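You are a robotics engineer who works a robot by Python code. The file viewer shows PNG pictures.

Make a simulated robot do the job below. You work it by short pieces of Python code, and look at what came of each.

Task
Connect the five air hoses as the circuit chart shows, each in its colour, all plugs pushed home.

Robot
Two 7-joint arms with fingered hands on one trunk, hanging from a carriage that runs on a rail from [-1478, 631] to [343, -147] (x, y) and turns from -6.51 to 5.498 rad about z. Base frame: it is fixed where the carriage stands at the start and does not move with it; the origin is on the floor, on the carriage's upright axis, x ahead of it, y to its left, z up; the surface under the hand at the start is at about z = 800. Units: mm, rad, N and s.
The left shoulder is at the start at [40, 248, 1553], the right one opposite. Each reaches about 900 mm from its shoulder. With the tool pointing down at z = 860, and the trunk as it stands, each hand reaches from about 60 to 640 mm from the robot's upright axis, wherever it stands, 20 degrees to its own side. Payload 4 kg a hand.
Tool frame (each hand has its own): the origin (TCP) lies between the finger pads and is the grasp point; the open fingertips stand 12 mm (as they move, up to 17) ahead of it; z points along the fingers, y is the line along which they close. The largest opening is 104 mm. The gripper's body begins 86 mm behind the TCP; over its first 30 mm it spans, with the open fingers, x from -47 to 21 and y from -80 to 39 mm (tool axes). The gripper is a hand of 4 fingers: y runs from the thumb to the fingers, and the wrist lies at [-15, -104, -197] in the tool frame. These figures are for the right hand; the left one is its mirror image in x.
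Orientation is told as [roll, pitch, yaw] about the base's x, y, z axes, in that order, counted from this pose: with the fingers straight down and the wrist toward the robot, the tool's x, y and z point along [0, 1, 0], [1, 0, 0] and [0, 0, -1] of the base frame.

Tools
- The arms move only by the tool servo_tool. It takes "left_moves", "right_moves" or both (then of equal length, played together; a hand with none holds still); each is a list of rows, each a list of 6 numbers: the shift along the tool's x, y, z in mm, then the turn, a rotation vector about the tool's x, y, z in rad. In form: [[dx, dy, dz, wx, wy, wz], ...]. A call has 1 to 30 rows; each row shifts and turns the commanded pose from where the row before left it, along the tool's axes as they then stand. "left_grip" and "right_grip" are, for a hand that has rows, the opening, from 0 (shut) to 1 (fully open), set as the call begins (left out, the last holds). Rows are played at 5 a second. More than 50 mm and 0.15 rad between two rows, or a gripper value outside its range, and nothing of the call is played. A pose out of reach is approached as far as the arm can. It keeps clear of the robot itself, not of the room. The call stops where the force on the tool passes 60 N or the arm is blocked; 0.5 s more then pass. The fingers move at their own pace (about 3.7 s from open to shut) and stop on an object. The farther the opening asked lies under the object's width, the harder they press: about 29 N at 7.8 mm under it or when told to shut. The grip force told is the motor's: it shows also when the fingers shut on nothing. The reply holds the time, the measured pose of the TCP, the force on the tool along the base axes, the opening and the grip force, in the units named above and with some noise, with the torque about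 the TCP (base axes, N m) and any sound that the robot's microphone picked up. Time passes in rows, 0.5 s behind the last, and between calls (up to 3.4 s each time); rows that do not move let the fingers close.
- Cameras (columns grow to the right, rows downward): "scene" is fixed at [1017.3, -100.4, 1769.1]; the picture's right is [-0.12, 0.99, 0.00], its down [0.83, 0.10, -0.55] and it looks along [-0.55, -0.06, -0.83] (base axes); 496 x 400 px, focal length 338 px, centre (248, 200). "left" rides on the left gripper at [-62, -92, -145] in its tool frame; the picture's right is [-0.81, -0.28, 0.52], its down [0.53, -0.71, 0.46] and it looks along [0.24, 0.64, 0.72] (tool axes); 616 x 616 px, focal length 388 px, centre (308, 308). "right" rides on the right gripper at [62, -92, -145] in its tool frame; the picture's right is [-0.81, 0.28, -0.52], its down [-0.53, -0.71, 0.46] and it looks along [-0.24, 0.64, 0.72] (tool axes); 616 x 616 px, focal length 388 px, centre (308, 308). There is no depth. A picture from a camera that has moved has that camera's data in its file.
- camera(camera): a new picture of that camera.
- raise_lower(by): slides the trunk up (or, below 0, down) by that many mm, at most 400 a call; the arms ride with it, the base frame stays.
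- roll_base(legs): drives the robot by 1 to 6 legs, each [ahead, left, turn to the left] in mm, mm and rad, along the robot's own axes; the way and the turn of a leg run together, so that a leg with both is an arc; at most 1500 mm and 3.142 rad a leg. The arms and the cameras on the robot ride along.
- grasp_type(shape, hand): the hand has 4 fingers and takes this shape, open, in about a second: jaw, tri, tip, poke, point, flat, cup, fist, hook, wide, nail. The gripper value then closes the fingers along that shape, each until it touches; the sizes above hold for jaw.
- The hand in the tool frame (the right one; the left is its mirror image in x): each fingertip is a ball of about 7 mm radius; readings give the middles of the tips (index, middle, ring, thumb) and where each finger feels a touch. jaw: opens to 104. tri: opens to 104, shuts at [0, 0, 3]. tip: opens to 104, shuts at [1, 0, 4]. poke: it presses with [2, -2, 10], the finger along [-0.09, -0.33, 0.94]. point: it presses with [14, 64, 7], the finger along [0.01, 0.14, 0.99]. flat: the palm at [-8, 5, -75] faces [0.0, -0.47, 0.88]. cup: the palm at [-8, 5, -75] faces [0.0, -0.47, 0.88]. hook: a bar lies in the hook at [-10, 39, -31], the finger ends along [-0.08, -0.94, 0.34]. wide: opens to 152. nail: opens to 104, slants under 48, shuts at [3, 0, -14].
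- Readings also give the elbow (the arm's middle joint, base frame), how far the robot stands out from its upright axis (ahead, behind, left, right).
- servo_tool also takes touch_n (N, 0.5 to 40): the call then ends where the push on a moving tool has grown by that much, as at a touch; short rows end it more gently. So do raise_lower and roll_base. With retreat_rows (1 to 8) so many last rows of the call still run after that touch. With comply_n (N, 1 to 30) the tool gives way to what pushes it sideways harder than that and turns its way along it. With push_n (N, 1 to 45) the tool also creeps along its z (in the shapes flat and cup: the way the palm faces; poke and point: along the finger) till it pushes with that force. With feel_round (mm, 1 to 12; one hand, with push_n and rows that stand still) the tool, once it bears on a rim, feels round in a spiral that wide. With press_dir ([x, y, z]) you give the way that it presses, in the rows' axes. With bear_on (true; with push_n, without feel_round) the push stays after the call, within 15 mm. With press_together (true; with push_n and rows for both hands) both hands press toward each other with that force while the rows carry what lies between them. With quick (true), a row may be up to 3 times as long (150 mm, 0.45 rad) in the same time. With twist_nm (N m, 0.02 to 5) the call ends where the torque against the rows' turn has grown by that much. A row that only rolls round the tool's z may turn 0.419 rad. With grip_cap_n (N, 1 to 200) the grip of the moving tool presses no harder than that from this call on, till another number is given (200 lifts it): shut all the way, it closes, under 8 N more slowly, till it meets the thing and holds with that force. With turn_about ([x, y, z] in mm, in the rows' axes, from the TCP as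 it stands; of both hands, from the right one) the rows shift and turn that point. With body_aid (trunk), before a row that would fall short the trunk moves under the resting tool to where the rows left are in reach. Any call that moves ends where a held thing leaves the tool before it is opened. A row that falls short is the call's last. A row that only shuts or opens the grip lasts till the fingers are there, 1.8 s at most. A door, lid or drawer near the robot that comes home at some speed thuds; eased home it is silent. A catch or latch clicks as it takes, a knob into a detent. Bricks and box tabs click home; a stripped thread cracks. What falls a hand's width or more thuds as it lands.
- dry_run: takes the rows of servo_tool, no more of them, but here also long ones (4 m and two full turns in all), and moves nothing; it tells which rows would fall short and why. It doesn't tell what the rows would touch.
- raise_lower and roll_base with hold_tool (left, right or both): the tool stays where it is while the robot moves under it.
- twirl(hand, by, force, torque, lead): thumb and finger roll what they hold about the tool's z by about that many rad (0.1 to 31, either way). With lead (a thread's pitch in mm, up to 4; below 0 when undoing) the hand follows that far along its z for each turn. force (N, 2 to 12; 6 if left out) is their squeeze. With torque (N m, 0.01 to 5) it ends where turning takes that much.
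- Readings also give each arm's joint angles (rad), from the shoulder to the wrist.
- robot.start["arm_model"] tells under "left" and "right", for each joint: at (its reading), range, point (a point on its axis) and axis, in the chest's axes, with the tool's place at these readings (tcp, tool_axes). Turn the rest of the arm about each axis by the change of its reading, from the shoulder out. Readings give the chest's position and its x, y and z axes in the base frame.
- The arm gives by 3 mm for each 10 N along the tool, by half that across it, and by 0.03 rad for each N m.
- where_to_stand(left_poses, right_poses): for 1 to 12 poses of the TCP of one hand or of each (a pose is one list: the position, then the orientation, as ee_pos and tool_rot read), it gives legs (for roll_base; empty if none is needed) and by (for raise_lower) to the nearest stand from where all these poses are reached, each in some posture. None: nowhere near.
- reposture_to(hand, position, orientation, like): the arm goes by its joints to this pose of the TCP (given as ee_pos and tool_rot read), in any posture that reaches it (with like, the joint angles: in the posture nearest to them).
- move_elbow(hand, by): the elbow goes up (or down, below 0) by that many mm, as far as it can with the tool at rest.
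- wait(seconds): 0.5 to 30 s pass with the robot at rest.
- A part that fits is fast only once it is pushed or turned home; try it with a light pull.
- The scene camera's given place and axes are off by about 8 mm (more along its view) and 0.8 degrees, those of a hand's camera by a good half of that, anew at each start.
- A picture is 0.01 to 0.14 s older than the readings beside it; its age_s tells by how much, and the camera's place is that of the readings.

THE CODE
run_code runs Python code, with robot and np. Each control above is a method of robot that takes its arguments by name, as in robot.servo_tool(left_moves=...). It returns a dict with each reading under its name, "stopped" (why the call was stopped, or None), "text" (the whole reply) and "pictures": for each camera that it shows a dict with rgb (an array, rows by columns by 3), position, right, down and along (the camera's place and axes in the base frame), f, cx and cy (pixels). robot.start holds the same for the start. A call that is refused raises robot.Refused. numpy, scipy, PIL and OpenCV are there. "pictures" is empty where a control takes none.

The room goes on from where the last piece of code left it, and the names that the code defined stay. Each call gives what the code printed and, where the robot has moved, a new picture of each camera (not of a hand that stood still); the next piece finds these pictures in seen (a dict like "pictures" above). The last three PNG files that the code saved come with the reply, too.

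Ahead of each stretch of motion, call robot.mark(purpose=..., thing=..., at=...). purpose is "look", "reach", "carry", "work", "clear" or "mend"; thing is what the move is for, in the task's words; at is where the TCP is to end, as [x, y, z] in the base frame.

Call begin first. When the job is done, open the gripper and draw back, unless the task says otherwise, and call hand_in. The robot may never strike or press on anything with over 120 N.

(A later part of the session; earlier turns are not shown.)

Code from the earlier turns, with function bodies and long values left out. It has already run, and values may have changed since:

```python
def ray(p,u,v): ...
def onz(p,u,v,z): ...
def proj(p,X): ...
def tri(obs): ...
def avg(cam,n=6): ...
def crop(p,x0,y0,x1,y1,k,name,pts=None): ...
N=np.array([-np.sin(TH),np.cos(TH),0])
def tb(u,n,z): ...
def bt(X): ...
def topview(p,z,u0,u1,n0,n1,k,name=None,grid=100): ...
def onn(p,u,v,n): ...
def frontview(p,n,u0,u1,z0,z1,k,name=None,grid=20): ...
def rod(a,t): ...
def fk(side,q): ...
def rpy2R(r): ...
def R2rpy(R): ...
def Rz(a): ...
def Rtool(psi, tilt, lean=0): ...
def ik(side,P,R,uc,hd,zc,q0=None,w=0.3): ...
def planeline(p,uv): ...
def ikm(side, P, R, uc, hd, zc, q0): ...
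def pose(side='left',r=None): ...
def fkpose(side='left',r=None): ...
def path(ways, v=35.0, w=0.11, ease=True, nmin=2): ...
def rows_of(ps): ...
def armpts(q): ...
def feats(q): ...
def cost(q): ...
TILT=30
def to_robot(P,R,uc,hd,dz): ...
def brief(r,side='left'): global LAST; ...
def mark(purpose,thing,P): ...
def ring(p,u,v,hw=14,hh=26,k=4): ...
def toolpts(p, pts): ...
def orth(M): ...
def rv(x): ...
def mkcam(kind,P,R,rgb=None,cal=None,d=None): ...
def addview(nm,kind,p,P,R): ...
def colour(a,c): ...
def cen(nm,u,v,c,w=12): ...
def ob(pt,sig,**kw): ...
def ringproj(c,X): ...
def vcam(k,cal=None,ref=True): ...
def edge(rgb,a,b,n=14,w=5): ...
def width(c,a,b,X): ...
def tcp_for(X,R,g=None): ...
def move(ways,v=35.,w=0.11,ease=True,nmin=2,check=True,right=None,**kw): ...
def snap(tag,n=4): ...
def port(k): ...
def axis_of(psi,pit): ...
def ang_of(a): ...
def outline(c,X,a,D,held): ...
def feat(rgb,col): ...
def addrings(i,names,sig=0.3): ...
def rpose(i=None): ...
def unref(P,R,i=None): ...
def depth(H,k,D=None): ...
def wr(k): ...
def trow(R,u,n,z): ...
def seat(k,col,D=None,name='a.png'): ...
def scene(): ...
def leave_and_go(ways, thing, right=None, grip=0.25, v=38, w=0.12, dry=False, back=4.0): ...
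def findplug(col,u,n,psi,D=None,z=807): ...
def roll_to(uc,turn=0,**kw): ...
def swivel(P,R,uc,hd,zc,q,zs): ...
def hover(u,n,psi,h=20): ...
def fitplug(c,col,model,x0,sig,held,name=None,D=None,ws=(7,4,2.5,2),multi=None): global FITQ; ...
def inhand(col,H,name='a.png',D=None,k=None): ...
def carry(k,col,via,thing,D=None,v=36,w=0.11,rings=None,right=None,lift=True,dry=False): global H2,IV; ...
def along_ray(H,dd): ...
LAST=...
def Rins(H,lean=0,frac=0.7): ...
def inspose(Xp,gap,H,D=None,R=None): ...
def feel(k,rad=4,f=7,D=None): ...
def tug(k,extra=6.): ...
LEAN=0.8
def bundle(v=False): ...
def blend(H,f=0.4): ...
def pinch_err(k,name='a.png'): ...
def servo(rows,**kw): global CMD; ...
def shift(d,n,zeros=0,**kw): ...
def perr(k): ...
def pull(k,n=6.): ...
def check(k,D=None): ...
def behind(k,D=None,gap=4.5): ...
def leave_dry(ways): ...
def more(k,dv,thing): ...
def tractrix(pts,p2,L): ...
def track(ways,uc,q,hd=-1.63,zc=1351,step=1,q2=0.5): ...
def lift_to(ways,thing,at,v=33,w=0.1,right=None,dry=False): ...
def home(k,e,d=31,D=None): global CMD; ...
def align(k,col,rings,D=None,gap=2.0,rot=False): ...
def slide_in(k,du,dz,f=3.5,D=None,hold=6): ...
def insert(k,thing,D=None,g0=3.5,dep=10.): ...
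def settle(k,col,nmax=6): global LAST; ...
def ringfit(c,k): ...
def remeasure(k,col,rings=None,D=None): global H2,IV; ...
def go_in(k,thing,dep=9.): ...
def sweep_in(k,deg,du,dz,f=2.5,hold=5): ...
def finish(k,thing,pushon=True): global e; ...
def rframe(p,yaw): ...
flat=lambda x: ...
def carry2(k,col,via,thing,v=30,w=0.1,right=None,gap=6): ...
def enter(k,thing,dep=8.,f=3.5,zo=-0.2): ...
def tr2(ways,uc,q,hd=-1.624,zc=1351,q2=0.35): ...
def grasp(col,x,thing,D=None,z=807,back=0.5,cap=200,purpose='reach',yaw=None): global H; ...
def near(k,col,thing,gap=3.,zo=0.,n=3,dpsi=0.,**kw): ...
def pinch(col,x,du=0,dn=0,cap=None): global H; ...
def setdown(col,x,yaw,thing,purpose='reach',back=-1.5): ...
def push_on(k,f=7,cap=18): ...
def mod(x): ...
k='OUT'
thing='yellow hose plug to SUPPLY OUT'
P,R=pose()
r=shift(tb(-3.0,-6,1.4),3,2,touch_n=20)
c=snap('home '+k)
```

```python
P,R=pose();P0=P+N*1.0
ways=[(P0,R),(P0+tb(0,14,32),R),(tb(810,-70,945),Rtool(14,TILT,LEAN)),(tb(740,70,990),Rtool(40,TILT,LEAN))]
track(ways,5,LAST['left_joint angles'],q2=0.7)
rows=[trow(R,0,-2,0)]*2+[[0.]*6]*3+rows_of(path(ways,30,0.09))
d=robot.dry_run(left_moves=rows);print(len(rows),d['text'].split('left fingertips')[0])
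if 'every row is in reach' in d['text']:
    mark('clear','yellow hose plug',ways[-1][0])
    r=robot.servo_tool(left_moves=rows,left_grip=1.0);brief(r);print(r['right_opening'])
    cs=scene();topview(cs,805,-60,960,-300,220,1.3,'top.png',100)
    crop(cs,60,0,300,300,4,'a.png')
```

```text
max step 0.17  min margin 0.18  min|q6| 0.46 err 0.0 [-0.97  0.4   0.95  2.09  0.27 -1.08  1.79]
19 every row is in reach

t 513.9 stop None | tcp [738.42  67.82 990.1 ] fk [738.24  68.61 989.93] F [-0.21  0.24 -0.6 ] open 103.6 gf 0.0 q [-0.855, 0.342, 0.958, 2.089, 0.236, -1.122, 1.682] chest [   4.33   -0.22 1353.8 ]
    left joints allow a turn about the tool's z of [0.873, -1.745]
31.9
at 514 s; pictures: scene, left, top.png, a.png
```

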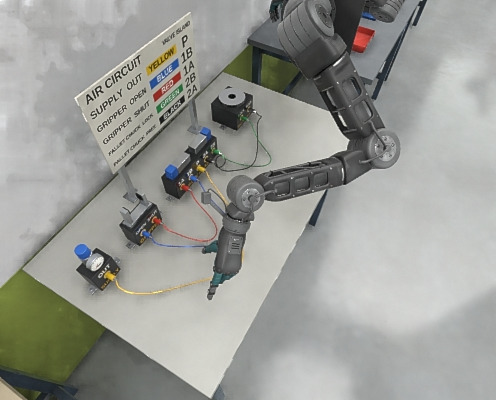

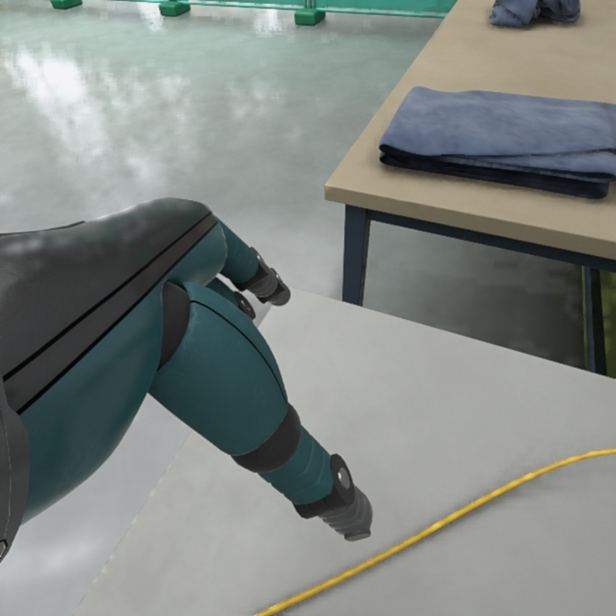

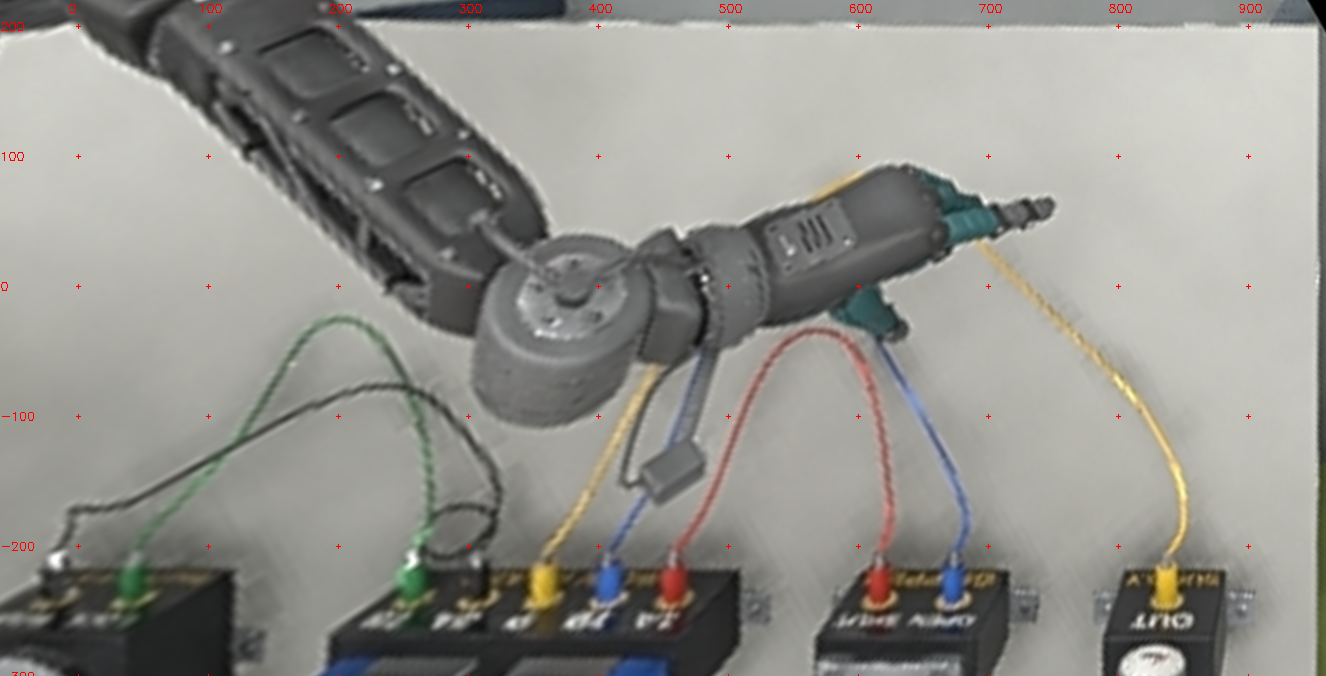

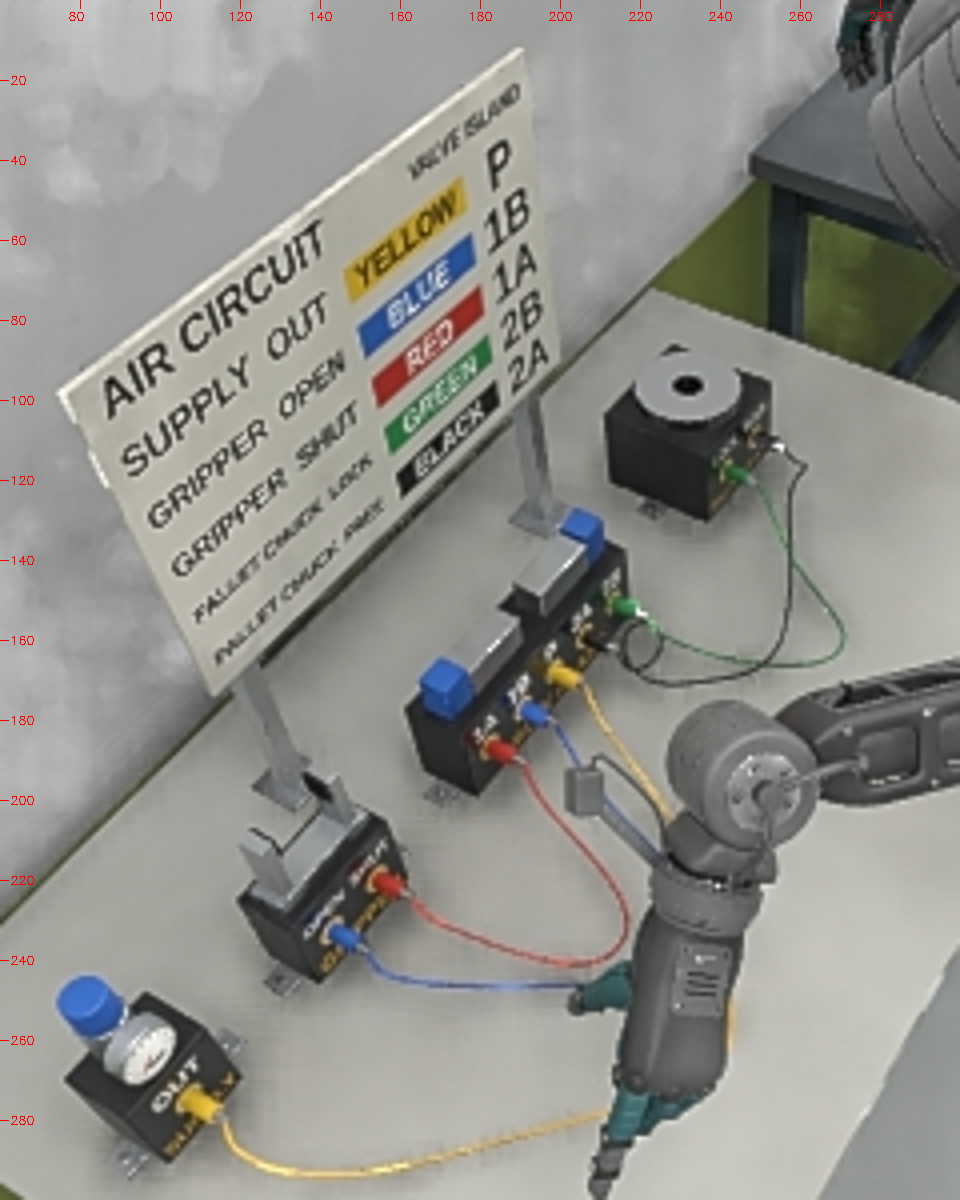

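Request:
hand_in()

```text
Handed in.
```

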